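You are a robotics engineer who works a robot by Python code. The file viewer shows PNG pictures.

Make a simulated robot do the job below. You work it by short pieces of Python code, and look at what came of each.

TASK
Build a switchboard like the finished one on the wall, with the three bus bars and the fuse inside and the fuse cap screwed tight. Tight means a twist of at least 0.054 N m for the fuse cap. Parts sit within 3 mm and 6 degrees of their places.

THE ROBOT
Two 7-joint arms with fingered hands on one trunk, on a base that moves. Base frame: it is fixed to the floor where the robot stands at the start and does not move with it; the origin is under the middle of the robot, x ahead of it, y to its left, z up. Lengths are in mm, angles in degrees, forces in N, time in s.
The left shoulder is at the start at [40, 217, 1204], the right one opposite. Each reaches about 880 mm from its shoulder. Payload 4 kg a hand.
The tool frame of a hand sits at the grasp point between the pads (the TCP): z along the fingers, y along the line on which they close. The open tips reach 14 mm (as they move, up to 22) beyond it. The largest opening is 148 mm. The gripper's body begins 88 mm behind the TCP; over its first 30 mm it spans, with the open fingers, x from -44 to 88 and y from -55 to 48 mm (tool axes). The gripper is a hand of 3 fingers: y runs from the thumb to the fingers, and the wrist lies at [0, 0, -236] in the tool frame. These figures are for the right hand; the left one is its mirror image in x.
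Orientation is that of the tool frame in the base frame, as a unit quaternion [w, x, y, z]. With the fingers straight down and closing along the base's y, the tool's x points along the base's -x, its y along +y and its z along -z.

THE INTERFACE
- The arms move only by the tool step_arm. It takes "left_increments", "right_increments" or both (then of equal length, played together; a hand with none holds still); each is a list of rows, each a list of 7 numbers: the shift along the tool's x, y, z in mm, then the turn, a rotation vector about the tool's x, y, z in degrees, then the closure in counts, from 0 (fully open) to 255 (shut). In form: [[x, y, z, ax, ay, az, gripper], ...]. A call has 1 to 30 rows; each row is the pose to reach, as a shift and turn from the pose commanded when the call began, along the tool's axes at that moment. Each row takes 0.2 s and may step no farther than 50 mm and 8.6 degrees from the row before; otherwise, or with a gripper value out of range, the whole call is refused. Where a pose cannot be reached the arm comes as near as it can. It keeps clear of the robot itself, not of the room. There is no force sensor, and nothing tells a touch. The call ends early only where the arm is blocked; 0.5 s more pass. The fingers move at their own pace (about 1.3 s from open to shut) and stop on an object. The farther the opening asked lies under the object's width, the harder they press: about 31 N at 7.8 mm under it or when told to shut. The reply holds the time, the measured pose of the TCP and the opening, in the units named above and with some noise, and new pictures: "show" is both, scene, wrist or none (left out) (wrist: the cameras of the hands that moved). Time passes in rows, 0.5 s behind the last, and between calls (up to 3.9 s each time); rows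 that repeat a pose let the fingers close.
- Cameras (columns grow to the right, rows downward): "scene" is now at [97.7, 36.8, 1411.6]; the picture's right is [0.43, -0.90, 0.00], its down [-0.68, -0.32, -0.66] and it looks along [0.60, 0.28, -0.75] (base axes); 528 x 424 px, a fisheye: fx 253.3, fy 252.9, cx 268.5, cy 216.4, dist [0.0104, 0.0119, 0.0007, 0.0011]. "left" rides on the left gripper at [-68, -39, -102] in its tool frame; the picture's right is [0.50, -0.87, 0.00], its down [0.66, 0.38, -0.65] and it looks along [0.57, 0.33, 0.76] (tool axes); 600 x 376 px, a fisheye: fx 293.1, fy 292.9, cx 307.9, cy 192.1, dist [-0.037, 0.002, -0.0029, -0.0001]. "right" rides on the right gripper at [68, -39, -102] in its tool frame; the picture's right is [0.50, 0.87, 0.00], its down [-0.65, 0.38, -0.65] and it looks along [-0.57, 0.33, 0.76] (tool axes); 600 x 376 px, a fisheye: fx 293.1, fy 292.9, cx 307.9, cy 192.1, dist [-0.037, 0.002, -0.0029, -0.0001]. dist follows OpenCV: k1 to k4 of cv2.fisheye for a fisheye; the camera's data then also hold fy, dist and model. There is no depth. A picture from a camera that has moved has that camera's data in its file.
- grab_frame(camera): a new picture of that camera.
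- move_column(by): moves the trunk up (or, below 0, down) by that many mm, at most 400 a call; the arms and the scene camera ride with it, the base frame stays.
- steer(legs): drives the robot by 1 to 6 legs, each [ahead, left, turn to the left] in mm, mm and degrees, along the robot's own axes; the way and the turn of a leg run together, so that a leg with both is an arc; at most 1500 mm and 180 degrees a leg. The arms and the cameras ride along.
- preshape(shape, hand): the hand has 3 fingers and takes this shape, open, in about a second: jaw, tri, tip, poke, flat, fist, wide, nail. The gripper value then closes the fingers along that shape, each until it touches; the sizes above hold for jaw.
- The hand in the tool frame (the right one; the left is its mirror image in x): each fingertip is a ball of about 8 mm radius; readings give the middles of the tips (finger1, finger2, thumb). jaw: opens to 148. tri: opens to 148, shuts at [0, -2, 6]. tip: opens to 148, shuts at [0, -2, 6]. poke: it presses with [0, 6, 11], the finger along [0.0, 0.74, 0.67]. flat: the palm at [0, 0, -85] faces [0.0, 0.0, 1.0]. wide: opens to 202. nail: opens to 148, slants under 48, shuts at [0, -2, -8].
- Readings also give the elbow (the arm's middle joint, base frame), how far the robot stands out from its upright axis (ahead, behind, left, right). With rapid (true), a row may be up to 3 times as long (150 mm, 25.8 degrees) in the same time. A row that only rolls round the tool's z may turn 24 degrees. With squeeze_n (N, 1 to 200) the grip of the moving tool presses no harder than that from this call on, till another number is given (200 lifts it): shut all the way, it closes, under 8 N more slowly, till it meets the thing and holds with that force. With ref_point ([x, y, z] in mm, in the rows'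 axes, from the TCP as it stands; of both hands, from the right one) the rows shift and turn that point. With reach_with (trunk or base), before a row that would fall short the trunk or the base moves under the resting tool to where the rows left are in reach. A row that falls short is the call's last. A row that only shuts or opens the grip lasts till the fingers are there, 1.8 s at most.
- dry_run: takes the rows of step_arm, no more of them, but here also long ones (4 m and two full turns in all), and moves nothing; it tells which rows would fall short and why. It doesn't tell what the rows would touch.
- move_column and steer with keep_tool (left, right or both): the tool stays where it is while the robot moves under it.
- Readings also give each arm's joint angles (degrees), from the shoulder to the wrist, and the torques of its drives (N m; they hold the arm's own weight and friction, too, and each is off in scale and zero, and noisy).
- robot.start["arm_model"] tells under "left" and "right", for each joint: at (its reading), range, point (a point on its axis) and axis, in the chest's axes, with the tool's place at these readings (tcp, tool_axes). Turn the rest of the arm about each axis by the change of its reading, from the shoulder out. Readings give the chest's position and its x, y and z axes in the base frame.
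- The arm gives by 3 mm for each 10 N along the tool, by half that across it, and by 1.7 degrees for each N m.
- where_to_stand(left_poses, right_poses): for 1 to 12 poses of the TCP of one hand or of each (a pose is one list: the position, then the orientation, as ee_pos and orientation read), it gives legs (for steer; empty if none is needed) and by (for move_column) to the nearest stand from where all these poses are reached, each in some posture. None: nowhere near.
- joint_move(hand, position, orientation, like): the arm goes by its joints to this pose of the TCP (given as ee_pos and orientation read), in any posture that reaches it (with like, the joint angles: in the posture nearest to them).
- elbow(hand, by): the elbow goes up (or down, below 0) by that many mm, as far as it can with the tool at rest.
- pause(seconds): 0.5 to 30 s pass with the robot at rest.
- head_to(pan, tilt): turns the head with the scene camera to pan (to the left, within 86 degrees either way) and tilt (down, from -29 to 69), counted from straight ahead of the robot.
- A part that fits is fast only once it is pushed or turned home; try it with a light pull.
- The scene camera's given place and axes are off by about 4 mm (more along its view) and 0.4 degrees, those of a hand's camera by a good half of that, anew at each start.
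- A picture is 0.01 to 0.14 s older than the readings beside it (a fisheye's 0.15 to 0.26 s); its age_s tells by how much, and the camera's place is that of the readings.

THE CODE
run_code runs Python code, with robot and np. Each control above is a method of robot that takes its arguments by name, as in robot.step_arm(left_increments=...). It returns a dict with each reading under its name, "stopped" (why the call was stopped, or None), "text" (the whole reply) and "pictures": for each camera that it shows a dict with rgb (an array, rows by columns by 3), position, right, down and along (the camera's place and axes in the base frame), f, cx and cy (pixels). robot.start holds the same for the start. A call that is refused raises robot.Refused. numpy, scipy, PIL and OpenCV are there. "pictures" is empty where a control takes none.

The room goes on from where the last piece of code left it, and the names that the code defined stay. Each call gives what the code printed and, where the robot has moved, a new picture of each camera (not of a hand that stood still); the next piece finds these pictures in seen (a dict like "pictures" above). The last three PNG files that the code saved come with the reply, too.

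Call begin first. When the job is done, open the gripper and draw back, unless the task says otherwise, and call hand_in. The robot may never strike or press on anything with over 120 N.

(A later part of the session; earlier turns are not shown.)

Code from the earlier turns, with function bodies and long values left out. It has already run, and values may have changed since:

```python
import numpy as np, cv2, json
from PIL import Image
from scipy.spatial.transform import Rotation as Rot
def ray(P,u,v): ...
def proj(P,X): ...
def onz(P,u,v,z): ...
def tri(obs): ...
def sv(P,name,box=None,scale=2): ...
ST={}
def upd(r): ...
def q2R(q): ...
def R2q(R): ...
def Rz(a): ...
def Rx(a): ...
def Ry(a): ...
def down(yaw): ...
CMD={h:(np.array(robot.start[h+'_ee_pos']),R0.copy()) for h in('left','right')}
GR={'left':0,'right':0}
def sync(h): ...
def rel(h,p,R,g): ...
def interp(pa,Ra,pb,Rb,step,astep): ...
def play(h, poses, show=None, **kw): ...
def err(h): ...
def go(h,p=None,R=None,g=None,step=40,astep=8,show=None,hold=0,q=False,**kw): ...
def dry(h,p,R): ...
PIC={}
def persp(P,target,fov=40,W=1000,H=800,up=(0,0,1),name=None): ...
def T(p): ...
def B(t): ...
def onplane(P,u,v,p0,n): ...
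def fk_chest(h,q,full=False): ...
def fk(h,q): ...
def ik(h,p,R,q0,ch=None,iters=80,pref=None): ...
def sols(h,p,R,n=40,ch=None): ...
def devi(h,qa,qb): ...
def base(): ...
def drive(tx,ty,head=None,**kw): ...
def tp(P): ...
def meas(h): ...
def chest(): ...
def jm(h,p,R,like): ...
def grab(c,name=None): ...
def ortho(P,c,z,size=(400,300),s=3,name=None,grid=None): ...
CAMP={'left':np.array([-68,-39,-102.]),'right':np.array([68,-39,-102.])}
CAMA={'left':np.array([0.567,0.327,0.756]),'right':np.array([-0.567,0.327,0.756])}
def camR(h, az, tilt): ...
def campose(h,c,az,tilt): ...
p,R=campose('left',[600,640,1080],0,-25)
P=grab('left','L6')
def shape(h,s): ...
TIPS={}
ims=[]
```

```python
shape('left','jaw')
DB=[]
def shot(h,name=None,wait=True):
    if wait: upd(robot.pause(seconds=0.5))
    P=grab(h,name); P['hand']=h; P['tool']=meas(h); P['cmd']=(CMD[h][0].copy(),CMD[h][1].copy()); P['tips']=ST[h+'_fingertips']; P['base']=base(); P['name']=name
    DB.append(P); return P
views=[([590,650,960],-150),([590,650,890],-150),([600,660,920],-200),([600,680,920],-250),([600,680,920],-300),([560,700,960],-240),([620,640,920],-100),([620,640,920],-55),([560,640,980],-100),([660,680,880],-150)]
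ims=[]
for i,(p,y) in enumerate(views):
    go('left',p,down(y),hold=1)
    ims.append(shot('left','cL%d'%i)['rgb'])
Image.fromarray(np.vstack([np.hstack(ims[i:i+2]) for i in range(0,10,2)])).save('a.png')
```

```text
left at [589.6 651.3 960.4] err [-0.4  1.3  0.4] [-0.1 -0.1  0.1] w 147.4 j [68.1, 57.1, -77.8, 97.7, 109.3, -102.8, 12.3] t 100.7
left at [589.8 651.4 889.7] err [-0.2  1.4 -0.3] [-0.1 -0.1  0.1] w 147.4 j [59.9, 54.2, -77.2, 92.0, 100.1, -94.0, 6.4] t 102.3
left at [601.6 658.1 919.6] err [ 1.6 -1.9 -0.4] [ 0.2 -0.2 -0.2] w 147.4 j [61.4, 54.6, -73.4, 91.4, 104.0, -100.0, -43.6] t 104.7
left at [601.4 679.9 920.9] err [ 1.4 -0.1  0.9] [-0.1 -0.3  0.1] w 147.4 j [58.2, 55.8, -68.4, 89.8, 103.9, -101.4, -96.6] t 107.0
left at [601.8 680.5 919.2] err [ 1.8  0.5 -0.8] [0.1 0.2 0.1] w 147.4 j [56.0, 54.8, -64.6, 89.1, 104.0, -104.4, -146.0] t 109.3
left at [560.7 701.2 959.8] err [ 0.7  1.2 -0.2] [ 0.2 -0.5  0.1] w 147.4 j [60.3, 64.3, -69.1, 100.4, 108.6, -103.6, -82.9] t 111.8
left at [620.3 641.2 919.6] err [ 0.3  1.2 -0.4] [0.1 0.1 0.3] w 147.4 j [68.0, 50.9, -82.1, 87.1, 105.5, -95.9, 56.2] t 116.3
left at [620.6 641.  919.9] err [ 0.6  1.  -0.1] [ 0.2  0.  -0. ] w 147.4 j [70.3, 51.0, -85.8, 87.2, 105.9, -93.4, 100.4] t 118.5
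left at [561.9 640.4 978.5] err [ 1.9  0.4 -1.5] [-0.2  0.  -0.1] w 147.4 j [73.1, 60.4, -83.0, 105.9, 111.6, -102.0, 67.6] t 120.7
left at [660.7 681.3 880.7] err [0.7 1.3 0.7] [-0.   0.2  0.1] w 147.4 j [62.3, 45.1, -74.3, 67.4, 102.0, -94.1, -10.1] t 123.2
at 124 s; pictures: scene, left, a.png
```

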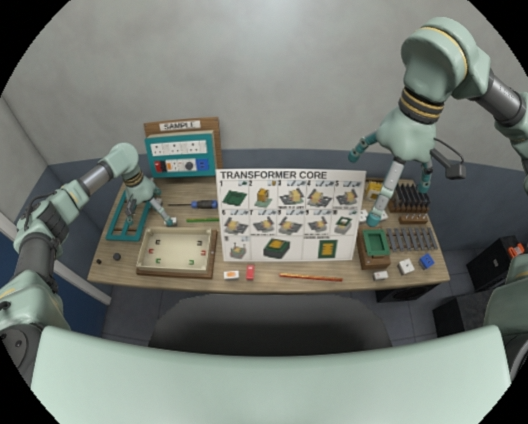

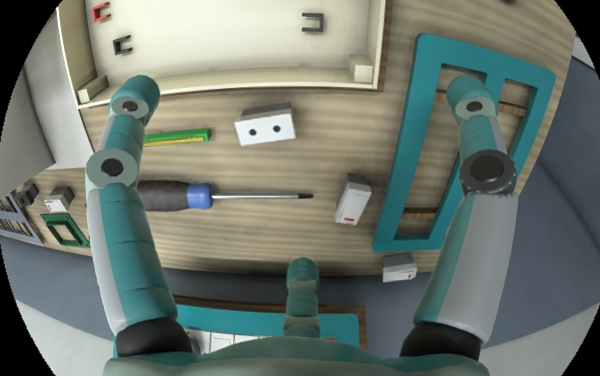

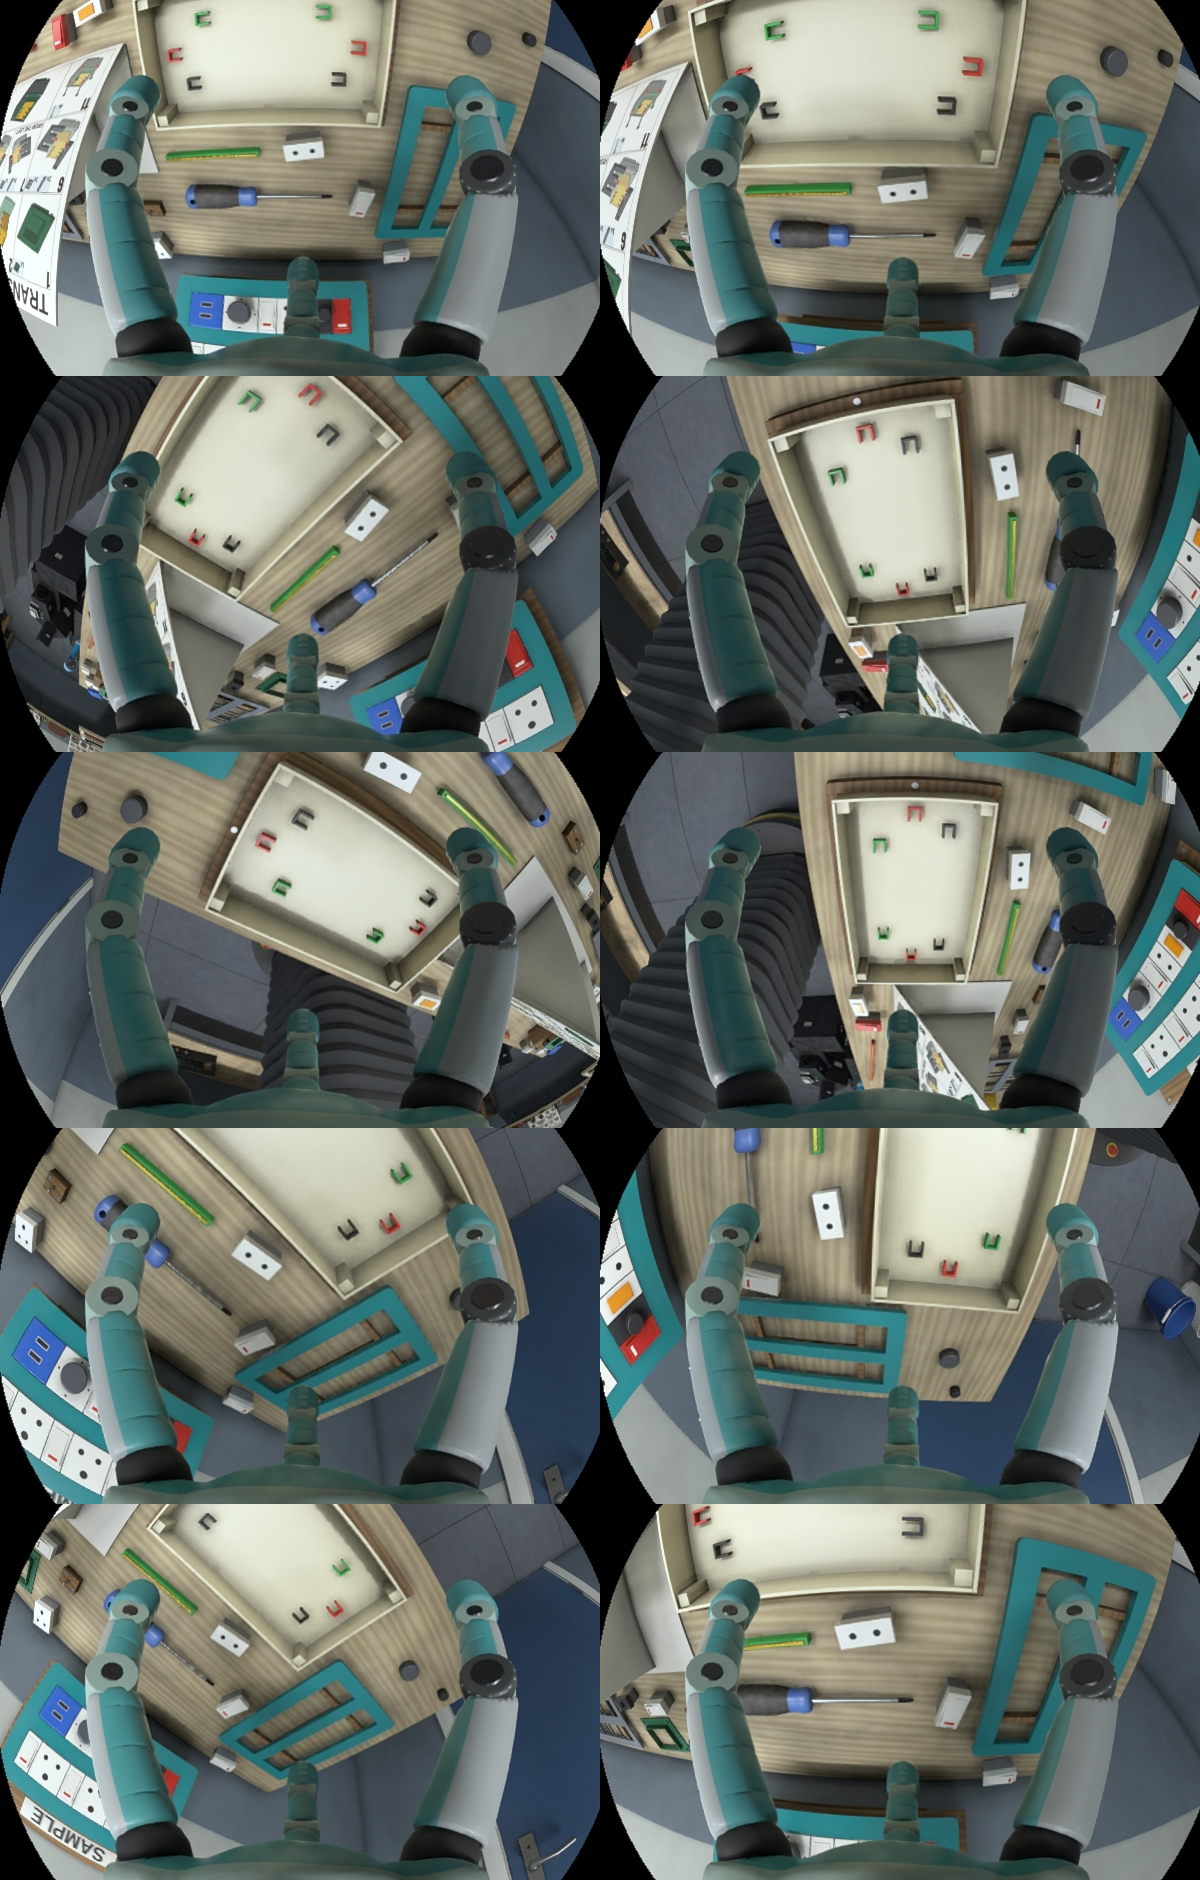

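```python
from scipy.optimize import least_squares
from scipy import ndimage as ndi
def blob(P,u,v,kind='dark',rad=6):
    im=P['rgb'].astype(float); H,W=im.shape[:2]; u0,v0=int(round(u)),int(round(v))
    if u0<rad+3 or v0<rad+3 or u0>=W-rad-3 or v0>=H-rad-3: return None
    R_=rad+3; w=im[v0-R_:v0+R_+1,u0-R_:u0+R_+1]
    if kind=='dark': s=-w.mean(2)
    elif kind=='light': s=w.mean(2)
    elif kind=='red': s=w[...,0]-w[...,1]
    elif kind=='orange': s=w[...,0]-w[...,2]
    bg=np.median(s); s=s-bg; 
    yy,xx=np.mgrid[-R_:R_+1,-R_:R_+1]
    sm=ndi.gaussian_filter(s,0.8)*np.exp(-(xx**2+yy**2)/(2*(rad*0.9)**2))
    j=np.unravel_index(sm.argmax(),s.shape); pk=s[j]
    if pk<35: return None
    lab,n=ndi.label(s>pk*0.5); m=lab==lab[j]
    if m[0].any() or m[-1].any() or m[:,0].any() or m[:,-1].any(): return None
    m2=ndi.binary_dilation(m); wt=np.clip(s-0.2*pk,0,0.7*pk)*m2
    return u0+(wt*xx).sum()/wt.sum(), v0+(wt*yy).sum()/wt.sum()
c=PIC
LM={}
LM['pinR']=(tri([(c['cL9'],252,132),(c['cL3'],404,112)])[0],'dark')
LM['pinL']=(tri([(c['cL9'],277,128),(c['cL3'],402,94)])[0],'dark')
LM['nailL']=(tri([(c['cL3'],257,25),(c['cL4'],234,78)])[0],'light')
LM['swmark']=(tri([(c['cL9'],349,220),(c['cL3'],499,26)])[0],'red')
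LM['sw2mark']=(onz(c['cL9'],409,269,784),'red')
LM['ind']=(np.array([488,411,784.]),'orange')
print(LM)
# sample dots
X,e=tri([(c['L6'],214,213),(c['L4'],201,243)]);print(X,e)
for n,(u,v) in {'a1':(214,213),'a2':(206,194),'a3':(224,193),'b1':(281,214),'b2':(272,193),'b3':(290,193),'c1':(350,214),'c2':(341,194),'c3':(359,194),'d1':(293,129),'d2':(293,145)}.items():
    b=blob(c['L6'],u,v,rad=5); LM[n]=(onplane(c['L6'],*b,[X[0],0,0],np.array([1,0,0.])),'dark')
def collect(views,LM,rad=6,tol=5):
    O=[]
    for i,P in enumerate(views):
        for n,(X,k) in LM.items():
            uv=proj(P,X); b=blob(P,*uv,kind=k,rad=rad+(4 if k=='orange' else 0))
            if b and np.hypot(*(b-uv))<tol and np.hypot(uv[0]-308,uv[1]-192)<270: O.append((i,n,b))
    return O
views=[c['cL%d'%i] for i in range(10)]+[c['L6']]
O=collect(views,LM)
for n in LM: print(n,LM[n][0],[(i,np.round(b-proj(views[i],LM[n][0]),1).tolist()) for i,m,b in O if m==n])
```

```text
{'pinR': (array([679.3, 642.6, 803.3]), 'dark'), 'pinL': (array([677.7, 659.8, 802.1]), 'dark'), 'nailL': (array([569.7, 734.6, 783.1]), 'light'), 'swmark': (array([780.1, 719.8, 791.2]), 'red'), 'sw2mark': (array([883. , 808.1, 784. ]), 'red'), 'ind': (array([488., 411., 784.]), 'orange')}
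[ 807.3  569.4 1007.8] [[2.6, 2.8], [-0.6, -1.9]]
pinR [679.3 642.6 803.3] [(0, [-4.1, -0.1]), (2, [-0.7, -1.5]), (3, [0.1, -3.6]), (5, [-1.3, -3.9]), (9, [-2.1, 3.5])]
pinL [677.7 659.8 802.1] [(0, [-3.4, -0.2]), (2, [-0.7, -1.7]), (3, [-0.7, -3.6]), (5, [-1.8, -4.0]), (9, [-2.6, 3.3])]
nailL [569.7 734.6 783.1] [(3, [-1.4, 1.3]), (4, [-1.1, -2.0]), (5, [-2.5, -0.4])]
swmark [780.1 719.8 791.2] [(0, [-0.7, 0.7]), (1, [-1.7, 0.4]), (3, [-3.0, -0.4]), (5, [-2.4, -1.1]), (6, [-2.0, 0.5]), (7, [-3.0, 1.2]), (8, [-1.5, 1.2]), (9, [-1.6, 1.3]), (10, [1.5, 2.6])]
sw2mark [883.  808.1 784. ] []
ind [488. 411. 784.] [(3, [-3.8, 2.0]), (4, [-3.7, 2.9])]
a1 [ 807.3  567.3 1005. ] [(10, [-0.0, 0.0])]
a2 [807.3 557.9 987.7] [(5, [3.4, 2.8]), (10, [-0.0, 0.0])]
a3 [807.3 573.3 987.8] [(8, [0.4, -2.2]), (10, [-0.0, 0.0])]
b1 [ 807.3  620.9 1005.4] [(10, [-0.0, 0.0])]
b2 [807.3 612.8 988.1] [(6, [-5.0, -0.3]), (10, [-0.0, 0.0])]
b3 [807.3 628.3 988.2] [(10, [-0.0, 0.0])]
c1 [ 807.3  674.3 1005.9] [(10, [-0.0, 0.0])]
c2 [807.3 667.6 988.5] [(10, [-0.0, 0.0])]
c3 [807.3 682.8 988.6] [(10, [-0.0, 0.0])]
d1 [807.3 629.2 924.4] [(5, [1.9, 1.9]), (10, [-0.0, 0.0])]
d2 [807.3 629.3 943.7] [(10, [-0.0, 0.0])]
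at 124 s; pictures: none, as the robot has not moved
```

```python
def corr(P,x,dv=None):
    # x: mount correction (3 shift, 3 rot deg) in camera axes
    Rc=np.stack([P['right'],P['down'],P['along']],1); U,_,Vt=np.linalg.svd(Rc); Rc=U@Vt
    Q=dict(P); pos=np.array(P['position'])+Rc@x[:3]; R2=Rc@Rot.from_rotvec(np.radians(x[3:6])).as_matrix()
    if dv is not None: pos=pos+dv[:3]; R2=Rot.from_rotvec(np.radians(dv[3:])).as_matrix()@R2
    Q['position']=pos;Q['right'],Q['down'],Q['along']=R2.T
    return Q
def ba(views,O,LM,sp=0.4,sr=0.1,x0=None):
    names=sorted({n for i,n,b in O}); names=[n for n in names if sum(m==n for i,m,b in O)>=2]; O=[o for o in O if o[1] in names]
    nv=len(views); idx={n:k for k,n in enumerate(names)}
    z0=np.r_[np.zeros(6) if x0 is None else x0,np.zeros(6*nv),np.concatenate([LM[n][0] for n in names])]
    byv=[([idx[n] for j,n,b in O if j==i],np.array([b for j,n,b in O if j==i])) for i in range(nv)]
    def f(z):
        X=z[6+6*nv:].reshape(-1,3);dv=z[6:6+6*nv].reshape(-1,6);r=[]
        for i in range(nv):
            if len(byv[i][0]): r.append((proj(corr(views[i],z[:6],dv[i]),X[byv[i][0]])-byv[i][1]).ravel()/0.3)
        r.append((dv/np.array([sp]*3+[sr]*3)).ravel()); r.append(z[:6]/np.array([3,3,4,.4,.4,.4]))
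        return np.concatenate(r)
    s=least_squares(f,z0,loss='soft_l1',f_scale=2)
    z=s.x; n=2*len(O); cov=np.linalg.inv(s.jac.T@s.jac)
    print('mount',z[:6].round(2).tolist(),'sd',np.sqrt(np.diag(cov)[:6]).round(2).tolist(),'rms px',round(np.sqrt(np.mean(s.fun[:n]**2))*0.3,2),'nobs',len(O))
    X=z[6+6*nv:].reshape(-1,3)
    for k,nm in enumerate(names): LM[nm]=(X[k],LM[nm][1])
    return z[:6],z[6:6+6*nv].reshape(-1,6)
seed={0:{'pinR':(298,152),'pinL':(309,151),'swmark':(358,212)},1:{'pinR':(295,192),'pinL':(313,190),'swmark':(366,253)},2:{'pinR':(361,149),'pinL':(372,137)},3:{'pinR':(404,111),'pinL':(402,93),'nailL':(257,25),'swmark':(499,26)},4:{'pinL':(381,13),'pinR':(403,24),'nailL':(234,78)},5:{'pinL':(420,112),'pinR':(419,127),'nailL':(315,33)},6:{'pinR':(251,123),'pinL':(264,132)},7:{'pinR':(227,78),'pinL':(229,96)},8:{'pinR':(225,132),'pinL':(235,139)},9:{'pinR':(252,132),'pinL':(277,128),'swmark':(349,220)}}
O1=[]
for i,d in seed.items():
    for n,uv in d.items():
        b=blob(views[i],*uv,kind=LM[n][1],rad=5)
        if b: O1.append((i,n,b))
        else: print('miss',i,n)
O1+=[o for o in O if o[1]=='swmark' and 'swmark' not in seed.get(o[0],{})]
xL,dv=ba(views,O1,LM); print(dv.round(2).tolist()); print({n:LM[n][0] for n in ('pinR','pinL','nailL','swmark')})
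for P in views[:10]:
    Rt=P['tool'][1]; print(Rt.T@(P['position']-P['tool'][0]),(Rt.T@P['along']).round(3).tolist())
```

```text
miss 6 pinL
mount [2.83, -2.22, -2.23, -0.17, 0.32, -0.59] sd [0.73, 1.75, 1.63, 0.15, 0.17, 0.16] rms px 0.08 nobs 31
[[0.12, -0.24, 0.01, -0.09, -0.02, -0.05], [0.06, -0.0, -0.07, -0.01, 0.01, -0.02], [-0.06, -0.34, 0.06, -0.09, 0.01, -0.05], [0.33, 0.34, -0.2, 0.1, -0.08, 0.02], [0.16, 0.14, 0.05, 0.04, -0.03, 0.03], [0.03, -0.14, 0.23, -0.07, -0.04, 0.03], [0.08, 0.08, 0.14, 0.04, -0.05, 0.03], [-0.3, 0.33, -0.0, 0.08, 0.09, 0.07], [-0.21, -0.11, -0.11, -0.04, 0.09, -0.01], [-0.25, 0.16, -0.06, 0.05, 0.04, 0.01], [0.03, -0.21, -0.04, -0.07, -0.0, -0.05]]
{'pinR': array([689.4, 640.9, 785.7]), 'pinL': array([686.5, 659.7, 785.7]), 'nailL': array([570.4, 735.3, 774.6]), 'swmark': array([782. , 724.2, 788.4])}
[ -68.7  -40.4 -101.2] [0.567, 0.326, 0.756]
[ -68.9  -38.5 -101.7] [0.567, 0.326, 0.756]
[ -69.1  -41.6 -101.7] [0.565, 0.328, 0.757]
[ -68.5  -38.  -100.9] [0.565, 0.328, 0.757]
[ -67.4  -38.5 -101.8] [0.564, 0.327, 0.758]
[-68.3 -38.3 -99.4] [0.566, 0.326, 0.757]
[ -68.9  -38.2 -100.8] [0.566, 0.327, 0.756]
[ -71.1  -38.4 -101. ] [0.568, 0.327, 0.756]
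[ -68.1  -38.1 -102.6] [0.566, 0.325, 0.758]
[ -67.5  -37.1 -101. ] [0.566, 0.327, 0.757]
at 124 s; pictures: none, as the robot has not moved
```

```python
A=[];
for i in range(8):
    P=grab('left'); A.append(np.r_[P['position'],meas('left')[0],np.array(P['along'])*1000,ST['time']])
A=np.array(A);print(A); print(A.std(0).round(2).tolist())
def tri_fix(views,x,dv=None): return [corr(P,x,None if dv is None else dv[i]) for i,P in enumerate(views)]
cv_=tri_fix(views,xL)
# sample dots: find wall-face x that gives most matches
best=[]
pts={'a1':(214,213),'a2':(206,194),'a3':(224,193),'b1':(281,214),'b2':(272,193),'b3':(290,193),'c1':(350,214),'c2':(341,194),'c3':(359,194),'d1':(293,129),'d2':(293,145)}
bl={n:blob(c['L6'],*uv,rad=5) for n,uv in pts.items()}
for x in np.arange(830,875,2.):
    L={n:(onplane(cv_[10],*bl[n],[x,0,0],np.array([1,0,0.])),'dark') for n in bl}
    best.append((len(collect(cv_,L,tol=2.5)),x))
print(best)
```

```text
[[ 583.9  679.7  981.9  660.7  681.4  880.7  652.5    0.6 -757.8  123.7]
 [ 583.9  679.7  981.9  660.7  681.4  880.7  652.5    0.6 -757.8  123.7]
 [ 583.9  679.7  981.9  660.7  681.4  880.7  652.5    0.6 -757.8  123.7]
 [ 583.9  679.7  981.9  660.7  681.4  880.7  652.5    0.6 -757.8  123.7]
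 [ 583.9  679.7  981.9  660.7  681.4  880.7  652.5    0.6 -757.8  123.7]
 [ 583.9  679.7  981.9  660.7  681.4  880.7  652.5    0.6 -757.8  123.7]
 [ 583.9  679.7  981.9  660.7  681.4  880.7  652.5    0.6 -757.8  123.7]
 [ 583.9  679.7  981.9  660.7  681.4  880.7  652.5    0.6 -757.8  123.7]]
[0.0, 0.0, 0.0, 0.0, 0.0, 0.0, 0.0, 0.0, 0.0, 0.0]
[(12, np.float64(830.0)), (13, np.float64(832.0)), (12, np.float64(834.0)), (12, np.float64(836.0)), (13, np.float64(838.0)), (12, np.float64(840.0)), (12, np.float64(842.0)), (12, np.float64(844.0)), (14, np.float64(846.0)), (14, np.float64(848.0)), (17, np.float64(850.0)), (18, np.float64(852.0)), (20, np.float64(854.0)), (20, np.float64(856.0)), (20, np.float64(858.0)), (19, np.float64(860.0)), (19, np.float64(862.0)), (16, np.float64(864.0)), (15, np.float64(866.0)), (13, np.float64(868.0)), (12, np.float64(870.0)), (12, np.float64(872.0)), (12, np.float64(874.0))]
at 124 s; pictures: none, as the robot has not moved
```

```python
A=[];ims=[]
for i in range(8):
    upd(robot.pause(seconds=0.5)); P=grab('left'); A.append(np.r_[P['position'],meas('left')[0],np.array(P['along'])*1000,ST['time']]); ims.append(P['rgb'].astype(float))
A=np.array(A);print(A); print(A.std(0).round(2).tolist()); print('img noise',np.std(ims,0).mean())
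for n in bl: LM[n]=(onplane(cv_[10],*bl[n],[856,0,0],np.array([1,0,0.])),'dark')
LM['ind']=(tri([(cv_[0],89,11),(cv_[3],262,270)])[0],'orange')
LM['sw2mark']=(onz(cv_[9],409,269,788),'red')
for it in range(2):
    O=collect(cv_,LM,tol=2.5); xL,dv=ba(views,O,LM,x0=xL); cv_=tri_fix(views,xL,dv)
print(dv.std(0).round(2).tolist()); 
for n in LM: print(n,LM[n][0],sum(m==n for i,m,b in O))
```

```text
[[ 583.8  679.6  982.   660.6  681.2  880.9  652.6    0.6 -757.7  124.2]
 [ 583.8  679.6  982.   660.6  681.3  880.9  652.7    0.8 -757.7  124.7]
 [ 583.8  679.6  982.   660.6  681.3  880.9  652.7    0.7 -757.7  125.2]
 [ 583.8  679.6  982.   660.7  681.3  880.9  652.7    0.7 -757.7  125.8]
 [ 583.8  679.6  982.   660.7  681.3  880.9  652.7    0.7 -757.7  126.3]
 [ 583.8  679.6  982.   660.7  681.3  880.9  652.7    0.7 -757.7  126.8]
 [ 583.8  679.6  982.   660.6  681.3  880.9  652.7    0.7 -757.7  127.3]
 [ 583.8  679.6  982.   660.6  681.3  880.9  652.7    0.7 -757.7  127.8]]
[0.0, 0.0, 0.0, 0.05, 0.03, 0.0, 0.01, 0.05, 0.0, 1.19]
img noise 7.925212416141477
mount [2.89, -2.35, -2.38, -0.23, 0.29, -0.54] sd [0.51, 1.5, 1.52, 0.12, 0.15, 0.15] rms px 0.08 nobs 48
mount [2.85, -2.35, -2.38, -0.24, 0.3, -0.53] sd [0.49, 1.49, 1.5, 0.11, 0.15, 0.15] rms px 0.08 nobs 49
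[0.21, 0.22, 0.15, 0.07, 0.05, 0.05]
pinR [689.2 640.8 786.3] 10
pinL [686.3 659.7 786.3] 10
nailL [570.5 735.2 774.9] 3
swmark [781.7 723.9 789.1] 9
sw2mark [874.1 811.7 788. ] 0
ind [489.5 408.6 777.9] 0
a1 [856.  554.3 986.9] 1
a2 [855.  542.  965.5] 3
a3 [855.2 561.  965.4] 3
b1 [862.2 619.4 984.2] 2
b2 [855.9 609.7 965. ] 3
b3 [856.1 628.8 965. ] 2
c1 [856.  687.1 986.6] 1
c2 [854.4 677.6 965.5] 2
c3 [854.7 696.6 965.4] 2
d1 [856.  630.3 886.1] 1
d2 [856.  630.6 910.1] 1
at 128 s; pictures: scene
```

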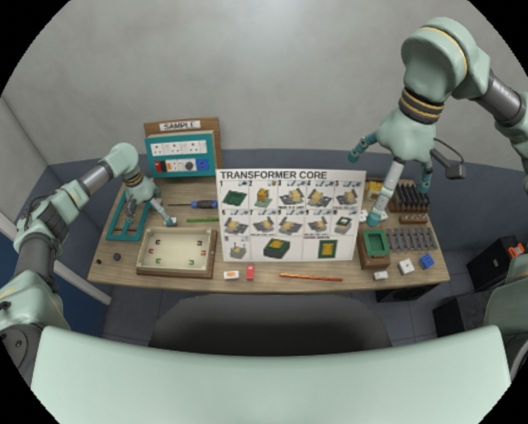

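```python
for P in views[:10]:
    Rt=P['tool'][1]; print(P['position']-P['cmd'][1]@CAMP['left']-P['cmd'][0], P['tool'][0]-P['cmd'][0])
tg=np.array([688,650,786.])
def lookpose(h,tg,az,tilt,dist):
    R=camR(h,az,tilt); cpos=tg-(R@CAMA[h])*dist; return cpos-R@CAMP[h],R
def tipsw(h,p,R,r=82):
    return np.array([p+R@np.array([r*np.cos(a),r*np.sin(a),6]) for a in np.radians([30,150,270])])
new=[(0,-25,235),(0,25,215),(-60,30,215),(-60,-20,235),(60,25,215),(50,-20,235),(-120,20,225)]
for az,t,d in new:
    p,R=lookpose('left',tg,az,t,d); print(az,t,p,p-236*R[:,2],tipsw('left',p,R).round().tolist())
```

```text
[-1.7  1.7 -0.8] [-0.2  0.9  0.2]
[-0.8  0.5 -1. ] [ 0.   1.6 -0.5]
[ 0.9  0.4 -0.7] [ 1.6 -2.  -0.4]
[-0.7  0.2 -0.4] [ 1.3 -0.2  0.8]
[ 1.1  0.8 -1.3] [ 1.7  0.3 -0.8]
[-0.1  1.1 -2.8] [ 1.   1.3 -0.3]
[ 1.4 -0.  -1.3] [ 0.5  1.1 -0.2]
[ 2.7 -1.4 -0.9] [0.7 0.7 0. ]
[ 2.5  0.7 -0.2] [ 1.5  0.7 -1. ]
[ 2.3 -0.1 -0.1] [0.7 1.4 0.7]
0 -25 [587.7 650.2 822.7] [ 487.9  650.2 1036.6] [[665.0, 650.0, 852.0], [553.0, 579.0, 800.0], [553.0, 721.0, 800.0]]
0 25 [657.1 650.2 867.2] [ 756.8  650.2 1081.1] [[729.0, 650.0, 827.0], [617.0, 579.0, 879.0], [617.0, 721.0, 879.0]]
-60 30 [676.3 670.6 869.6] [ 735.3  568.4 1074. ] [[710.0, 612.0, 823.0], [596.0, 668.0, 885.0], [719.0, 739.0, 885.0]]
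-60 -20 [639.8 733.9 831.3] [ 599.4  803.8 1053.1] [[679.0, 665.0, 854.0], [560.0, 730.0, 812.0], [683.0, 801.0, 812.0]]
60 25 [672.4 623.3 867.2] [ 722.3  709.7 1081.1] [[708.0, 685.0, 827.0], [714.0, 553.0, 879.0], [591.0, 624.0, 879.0]]
50 -20 [625.7 576.  831.3] [ 573.8  514.1 1053.1] [[677.0, 637.0, 854.0], [657.0, 502.0, 812.0], [548.0, 594.0, 812.0]]
-120 20 [708.9 685.8 873.6] [ 668.5  615.9 1095.3] [[671.0, 621.0, 840.0], [668.0, 756.0, 882.0], [791.0, 685.0, 882.0]]
at 128 s; pictures: none, as the robot has not moved
```

```python
go('left',[640,660,940],down(-150),q=True)
new=[(0,-22,290),(0,25,230),(-60,30,230),(-120,20,235),(-60,-20,290),(30,0,260),(60,25,235)]
ims=[]
for i,(az,t,d) in enumerate(new):
    p,R=lookpose('left',tg,az,t,d)
    r=go('left',p,R,hold=1)
    if r['stopped']: break
    P=shot('left','cL%d'%(10+i)); views.append(P); ims.append(P['rgb'])
ims.append(ims[0]*0)
Image.fromarray(np.vstack([np.hstack(ims[i:i+2]) for i in range(0,8,2)])).save('a.png')
cv_=tri_fix(views,xL)
for it in range(2):
    O=collect(cv_,LM,tol=4 if it==0 else 2); xL,dv=ba(views,O,LM,x0=xL); cv_=tri_fix(views,xL,dv)
print(dv.std(0).round(2).tolist()); 
for n in LM: print(n,LM[n][0],sum(m==n for i,m,b in O))
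```

```text
left at [539.9 650.8 850.2] err [-0.8  0.7 -2.8] [ 0.2 -0.2  0.1] w 147.4 j [40.1, 65.5, -74.0, 114.2, 57.3, -69.3, 19.4] t 130.3
left at [650.6 651.9 878.7] err [-2.4  1.7 -2.9] [ 0.1 -2.7 -0.1] w 147.4 j [68.8, 23.7, -79.1, 26.5, 119.9, -117.7, -17.7] t 132.8
left at [669.6 675.  884.1] err [-5.3  2.  -0.2] [-0.  -2.4 -0. ] w 147.4 j [69.5, 26.6, -89.3, 48.6, 101.5, -115.1, -55.1] t 136.3
left at [704.6 689.6 883.3] err [-6.1  0.7  0.4] [ 0.1 -2.6  0.1] w 147.4 j [66.4, 42.4, -85.9, 73.5, 79.5, -87.8, -114.5] t 139.1
left at [613.  778.8 855.3] err [-2.7  3.3 -2.8] [-0.1 -2.3  0.1] w 147.4 j [49.4, 61.8, -68.7, 64.5, 118.3, -66.8, -110.1] t 142.8
left at [602.1 604.8 877.1] err [-6.4  0.6 -3.5] [ 0.1 -2.7 -0.1] w 147.4 j [66.1, 49.7, -88.5, 92.9, 95.9, -85.8, 41.3] t 146.2
left at [665.7 618.6 884.8] err [-3.9  0.  -1.6] [-0.  -2.7 -0.2] w 147.4 j [67.4, 36.5, -81.2, 43.3, 133.6, -97.9, 31.2] t 148.5
mount [2.78, 0.15, -4.21, -0.21, 0.23, -0.45] sd [0.42, 0.53, 0.69, 0.1, 0.11, 0.11] rms px 0.1 nobs 73
mount [2.92, 0.17, -4.23, -0.19, 0.2, -0.44] sd [0.38, 0.5, 0.67, 0.08, 0.1, 0.11] rms px 0.09 nobs 78
[0.27, 0.19, 0.18, 0.05, 0.07, 0.04]
pinR [688.7 640.7 790.4] 17
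pinL [685.9 659.5 790.4] 17
nailL [570.3 735.  777.6] 5
swmark [781.1 723.3 792.9] 14
sw2mark [874.1 811.7 788. ] 0
ind [489.5 408.6 777.9] 0
a1 [856.  554.3 986.9] 0
a2 [853.4 541.8 968.7] 3
a3 [853.7 560.7 968.7] 3
b1 [860.7 618.8 987.4] 2
b2 [854.4 609.2 968.3] 3
b3 [854.7 628.3 968.2] 2
c1 [856.  687.1 986.6] 0
c2 [853.4 676.8 968.7] 2
c3 [853.7 695.8 968.6] 2
d1 [833.5 629.9 905. ] 4
d2 [839.5 629.9 923.1] 4
at 149 s; pictures: scene, left, a.png
```

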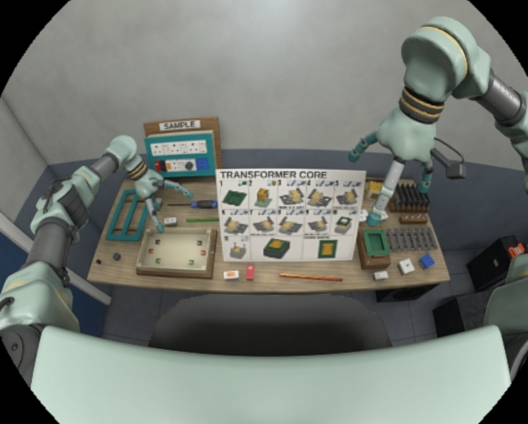

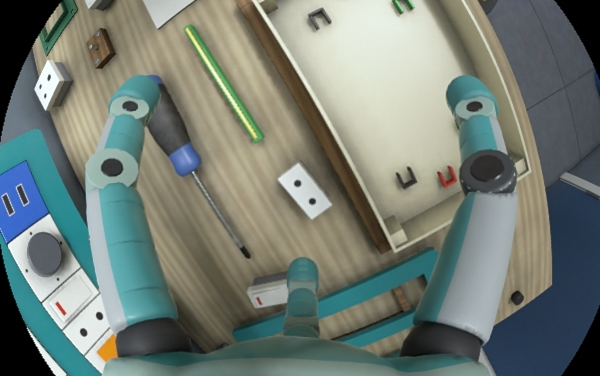

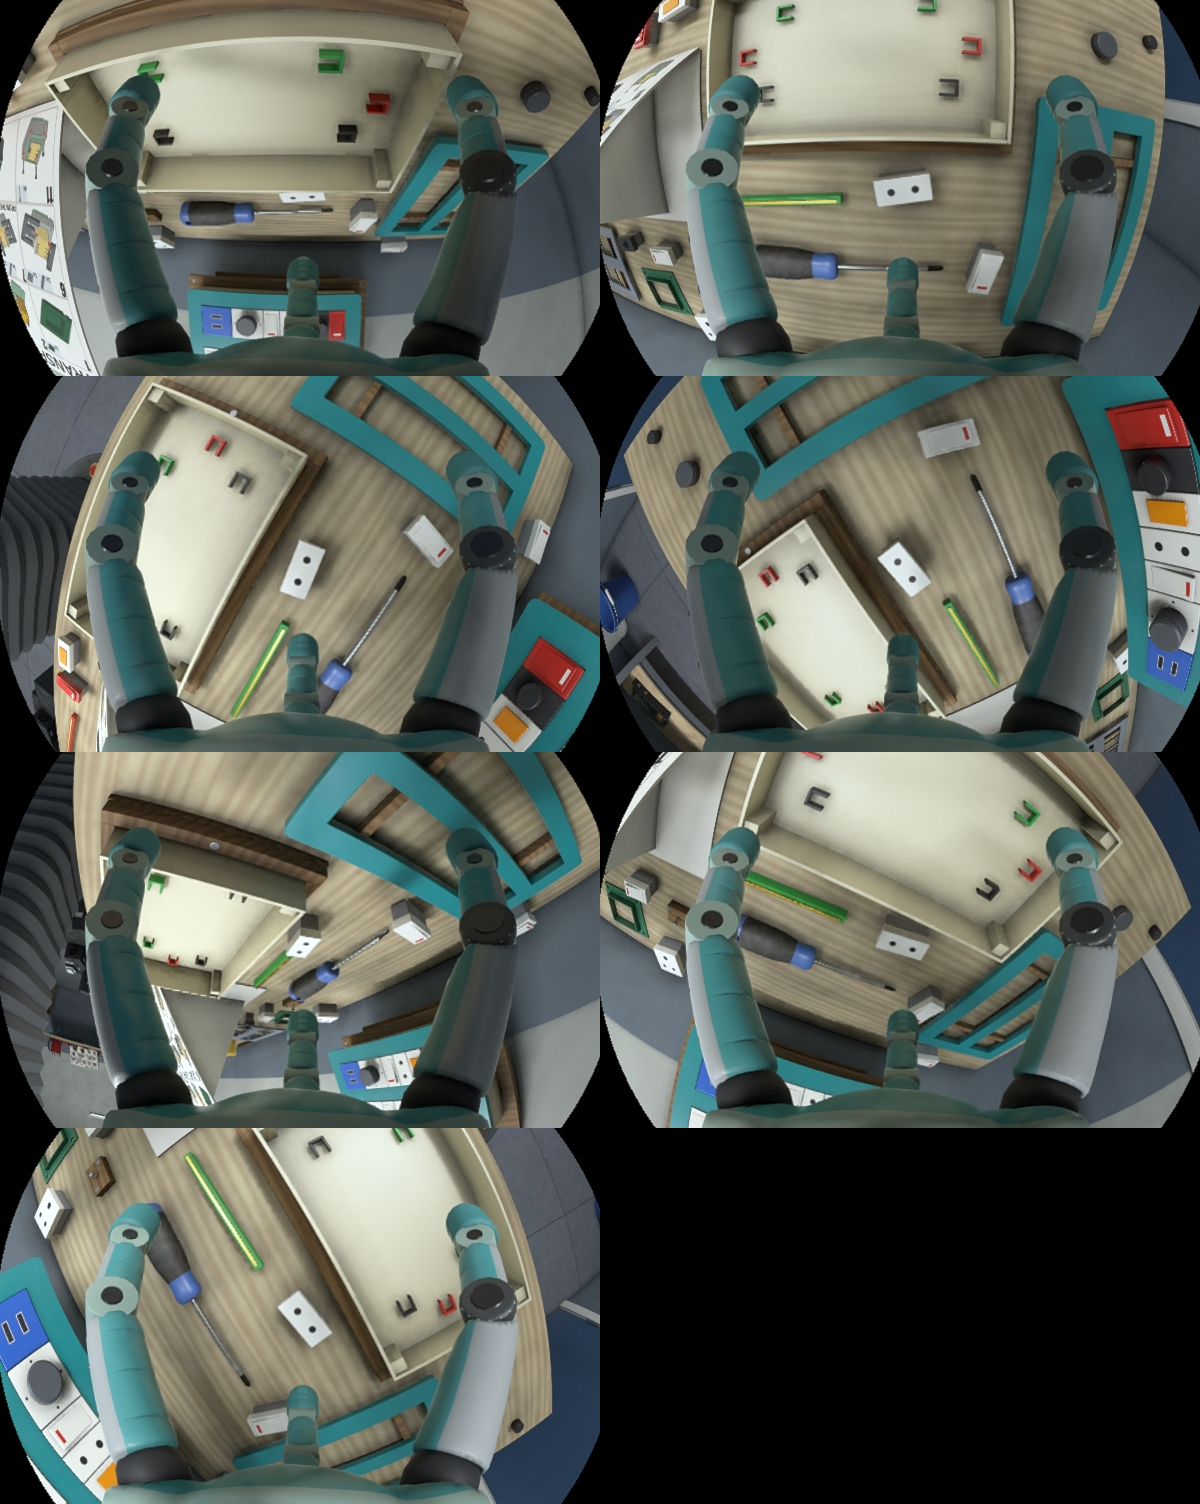

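```python
MOUNT={'left':xL.copy(),'right':np.zeros(6)}
for i,P in enumerate(cv_): PIC['v%d'%i]=P
def montage(ims,cols,name):
    ims=list(ims)
    while len(ims)%cols: ims.append(np.zeros_like(ims[0]))
    Image.fromarray(np.vstack([np.hstack(ims[i:i+cols]) for i in range(0,len(ims),cols)])).save(name)
def zoom(P,X,span=80,W=450,H=None,up=(0,0,1)):
    d=np.linalg.norm(np.array(X)-P['position']); return persp(P,X,fov=2*np.degrees(np.arctan(span/2/d)),W=W,H=H or W,up=up)
montage([zoom(cv_[i],[687,650,778]) for i in(9,1,15)]+[zoom(cv_[i],[768,727,778]) for i in(9,15,16)]+[zoom(cv_[11],[545,680,772],span=100),zoom(cv_[11],[630,710,790]),zoom(cv_[17],[700,590,768])],3,'a.png')
montage([zoom(cv_[11],[630,610,785],span=280,W=1400,H=450),zoom(cv_[4],[500,610,785],span=280,W=1400,H=450)],1,'b.png')
```

```text
at 149 s; pictures: a.png, b.png
```

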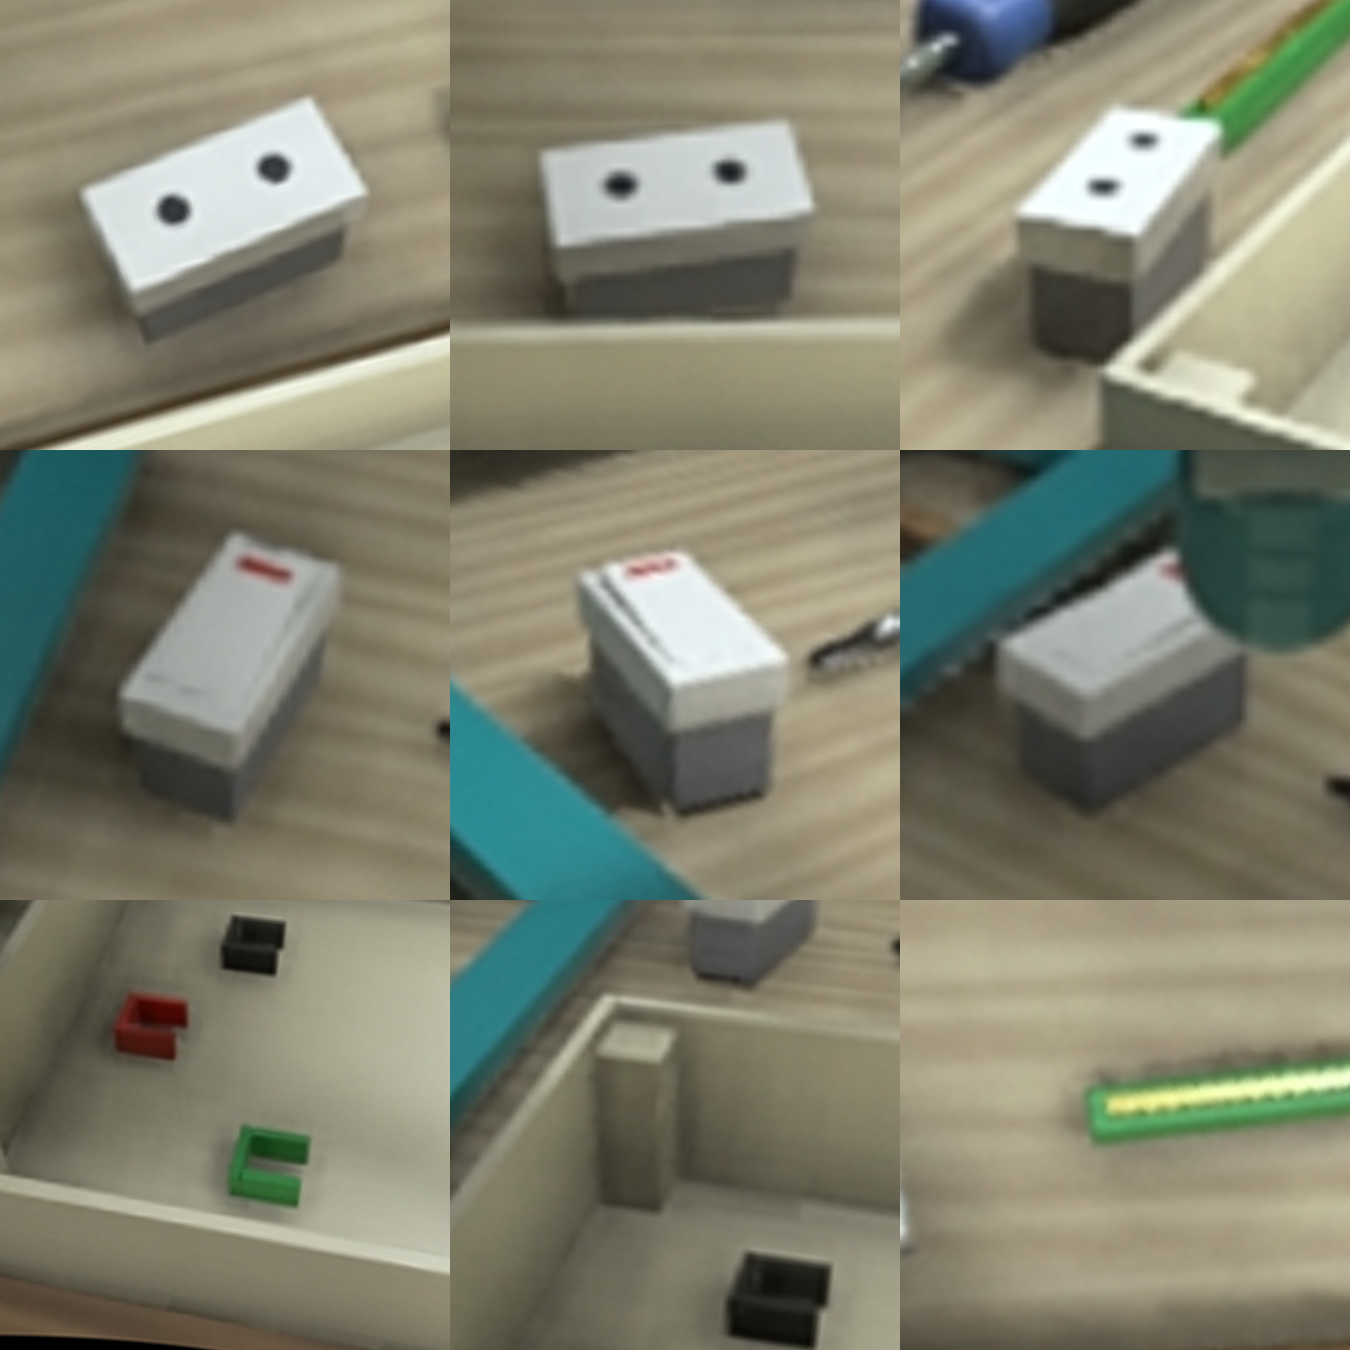

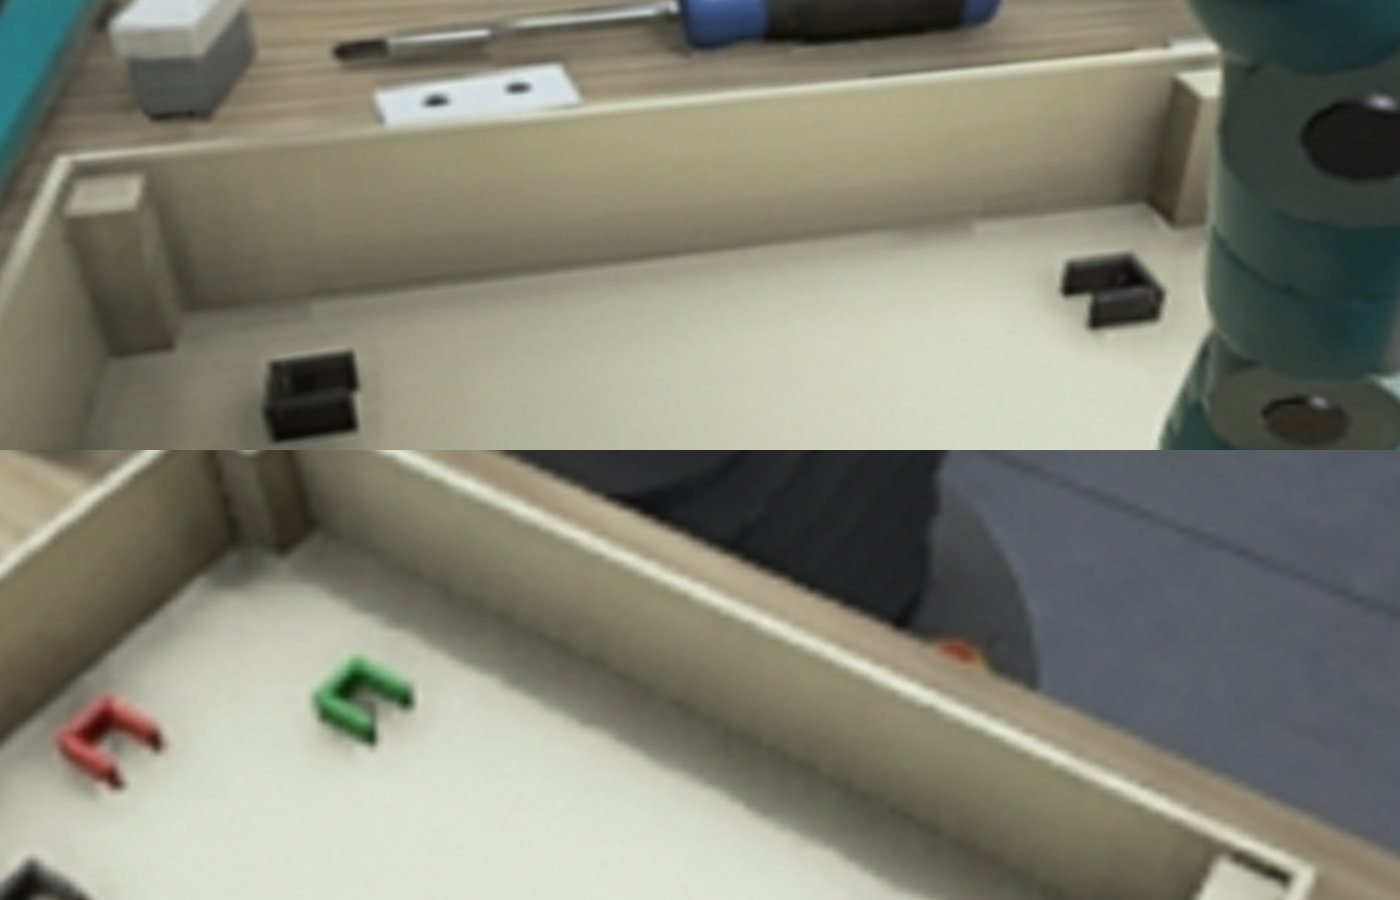

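```python
def rect(cx,cy,z,yaw,lx,ly):
    R=Rz(yaw); c=np.array([cx,cy,z])
    v=[c+R@np.array([a*lx/2,b*ly/2,0]) for a,b in((1,1),(-1,1),(-1,-1),(1,-1))]
    return [(v[i],v[(i+1)%4]) for i in range(4)]
def samp(segs,ns,m=0.12):
    X=[];D=[]
    for (a,b),n in zip(segs,ns):
        t=np.linspace(m,1-m,n)[:,None]; X.append(a+(b-a)*t); D.append(np.tile((b-a)/np.linalg.norm(b-a),(n,1)))
    return np.vstack(X),np.vstack(D)
def chan(P,ch):
    im=P['rgb'].astype(np.float32)
    if callable(ch): return ch(im)
    return im.mean(2)
def handmask(P):
    im=P['rgb'].astype(int); m=((im[...,1]-im[...,0]>22)&(im[...,2]-im[...,0]>18)&(abs(im[...,1]-im[...,2])<22))
    return ndi.binary_dilation(ndi.binary_opening(m,iterations=2),iterations=4)
def efit(model,x0,vs,free=None,rads=(4,2.5,1.5,1.2),pol=0,ch=None,spacing=2.0,thr=6,mask=True,verbose=True,m=0.12,prior=None):
    # model(x)->segments (ccw seen from above: interior to the left); pol=+1 interior brighter
    x=np.array(x0,float); free=list(range(len(x))) if free is None else list(free)
    ns=[int(np.clip(np.linalg.norm(b-a)/spacing,3,40)) for a,b in model(x)]
    G=[cv2.GaussianBlur(chan(P,ch),(0,0),0.6) for P in vs]; M=[handmask(P) if mask else np.zeros(P['rgb'].shape[:2],bool) for P in vs]
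    pols=np.repeat(pol,ns) if np.ndim(pol) else np.full(sum(ns),pol)
    for rad in rads:
        X,D=samp(model(x),ns,m); obs=[]
        for P,g,mk in zip(vs,G,M):
            uv=proj(P,X); t=proj(P,X+D*0.5)-uv; t/=np.linalg.norm(t,axis=1)[:,None]+1e-9
            n=np.stack([t[:,1],-t[:,0]],1)
            s=np.arange(-rad-0.5,rad+0.51,0.25); pts=uv[:,None]+s[None,:,None]*n[:,None]
            pr=ndi.map_coordinates(g,[pts[...,1],pts[...,0]],order=1,mode='nearest')
            gr=(pr[:,4:]-pr[:,:-4]); ss=s[2:-2]
            gr=np.where(pols[:,None]==0,np.abs(gr),gr*pols[:,None])
            j=(gr*np.exp(-ss**2/(2*(1.5*rad)**2))).argmax(1); ok=(gr[np.arange(len(j)),j]>thr)&(j>0)&(j<len(ss)-1)
            H,W=g.shape; ok&=(uv[:,0]>3)&(uv[:,0]<W-4)&(uv[:,1]>3)&(uv[:,1]<H-4)&(np.hypot(uv[:,0]-P['cx'],uv[:,1]-P['cy'])<285)
            ok&=~mk[np.clip(uv[:,1].astype(int),0,H-1),np.clip(uv[:,0].astype(int),0,W-1)]
            w=np.clip(gr-0.6*gr[np.arange(len(j)),j][:,None],0,None)*(np.abs(np.arange(len(ss))[None]-j[:,None])<=4)
            off=(w*ss).sum(1)/(w.sum(1)+1e-9)
            obs.append((ok,(uv+off[:,None]*n)[ok],n[ok]))
        def f(z):
            y=x.copy(); y[free]=z; X,_=samp(model(y),ns,m)
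            r=[((proj(P,X[ok])-q)*n).sum(1) for P,(ok,q,n) in zip(vs,obs)]
            r.append((z-np.array(x0,float)[free])*(0.02 if prior is None else np.array(prior)[free]))
            return np.concatenate(r)
        s=least_squares(f,x[free],loss='cauchy',f_scale=0.5); x[free]=s.x
    if verbose: print('fit',np.round(x,2).tolist(),'n',[int(o[0].sum()) for o in obs],'of',sum(ns),'med',round(float(np.median(np.abs(s.fun))),2))
    return x
def overlay(P,segs,X=None,span=80,W=450,H=None,col=(255,0,0),up=(0,0,1),dots=True):
    pts=np.array([p for s in segs for p in s]); X=pts.mean(0) if X is None else np.array(X,float); H=H or W
    o=np.array(P['position']);a=X-o;dist=np.linalg.norm(a);a/=dist
    im=zoom(P,X,span,W,H,up).copy()
    r=np.cross(a,up);r/=np.linalg.norm(r);d=np.cross(a,r); f=W/2/(span/2/dist)
    for A,Bb in segs:
        n=max(2,int(np.linalg.norm(Bb-A)*W/span/9))
        for t in np.linspace(0,1,n):
            q=A+(Bb-A)*t-o; cv2.circle(im,(int(round((W/2+f*(q@r)/(q@a))*8)),int(round((H/2+f*(q@d)/(q@a))*8))),9,col,-1,cv2.LINE_AA,3)
    return im
mrect=lambda x: rect(*x[:6])
x2=efit(mrect,[687.3,650.1,790.4,8.5,22,45],[cv_[i] for i in(0,1,2,3,5,6,7,8,9,12,13,14,17)],pol=1,rads=(2.5,1.5,1.2))
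xb=efit(mrect,[570,608,805,0,150,240],[cv_[i] for i in(0,1,2,3,4,5,12,13,14,17)],pol=1,rads=(8,6,4,2.5,1.5),spacing=5)
montage([overlay(cv_[i],mrect(xb),span=330,W=700,H=500) for i in(1,3,4,5)],2,'a.png')
```

```text
fit [687.17, 650.01, 789.69, 8.64, 21.75, 44.14] n [64, 64, 64, 64, 64, 64, 64, 64, 64, 64, 64, 64, 64] of 64 med 0.11
fit [570.4, 608.08, 806.05, -0.24, 149.75, 240.08] n [87, 90, 100, 140, 130, 140, 88, 117, 51, 81] of 140 med 0.14
at 149 s; pictures: a.png
```

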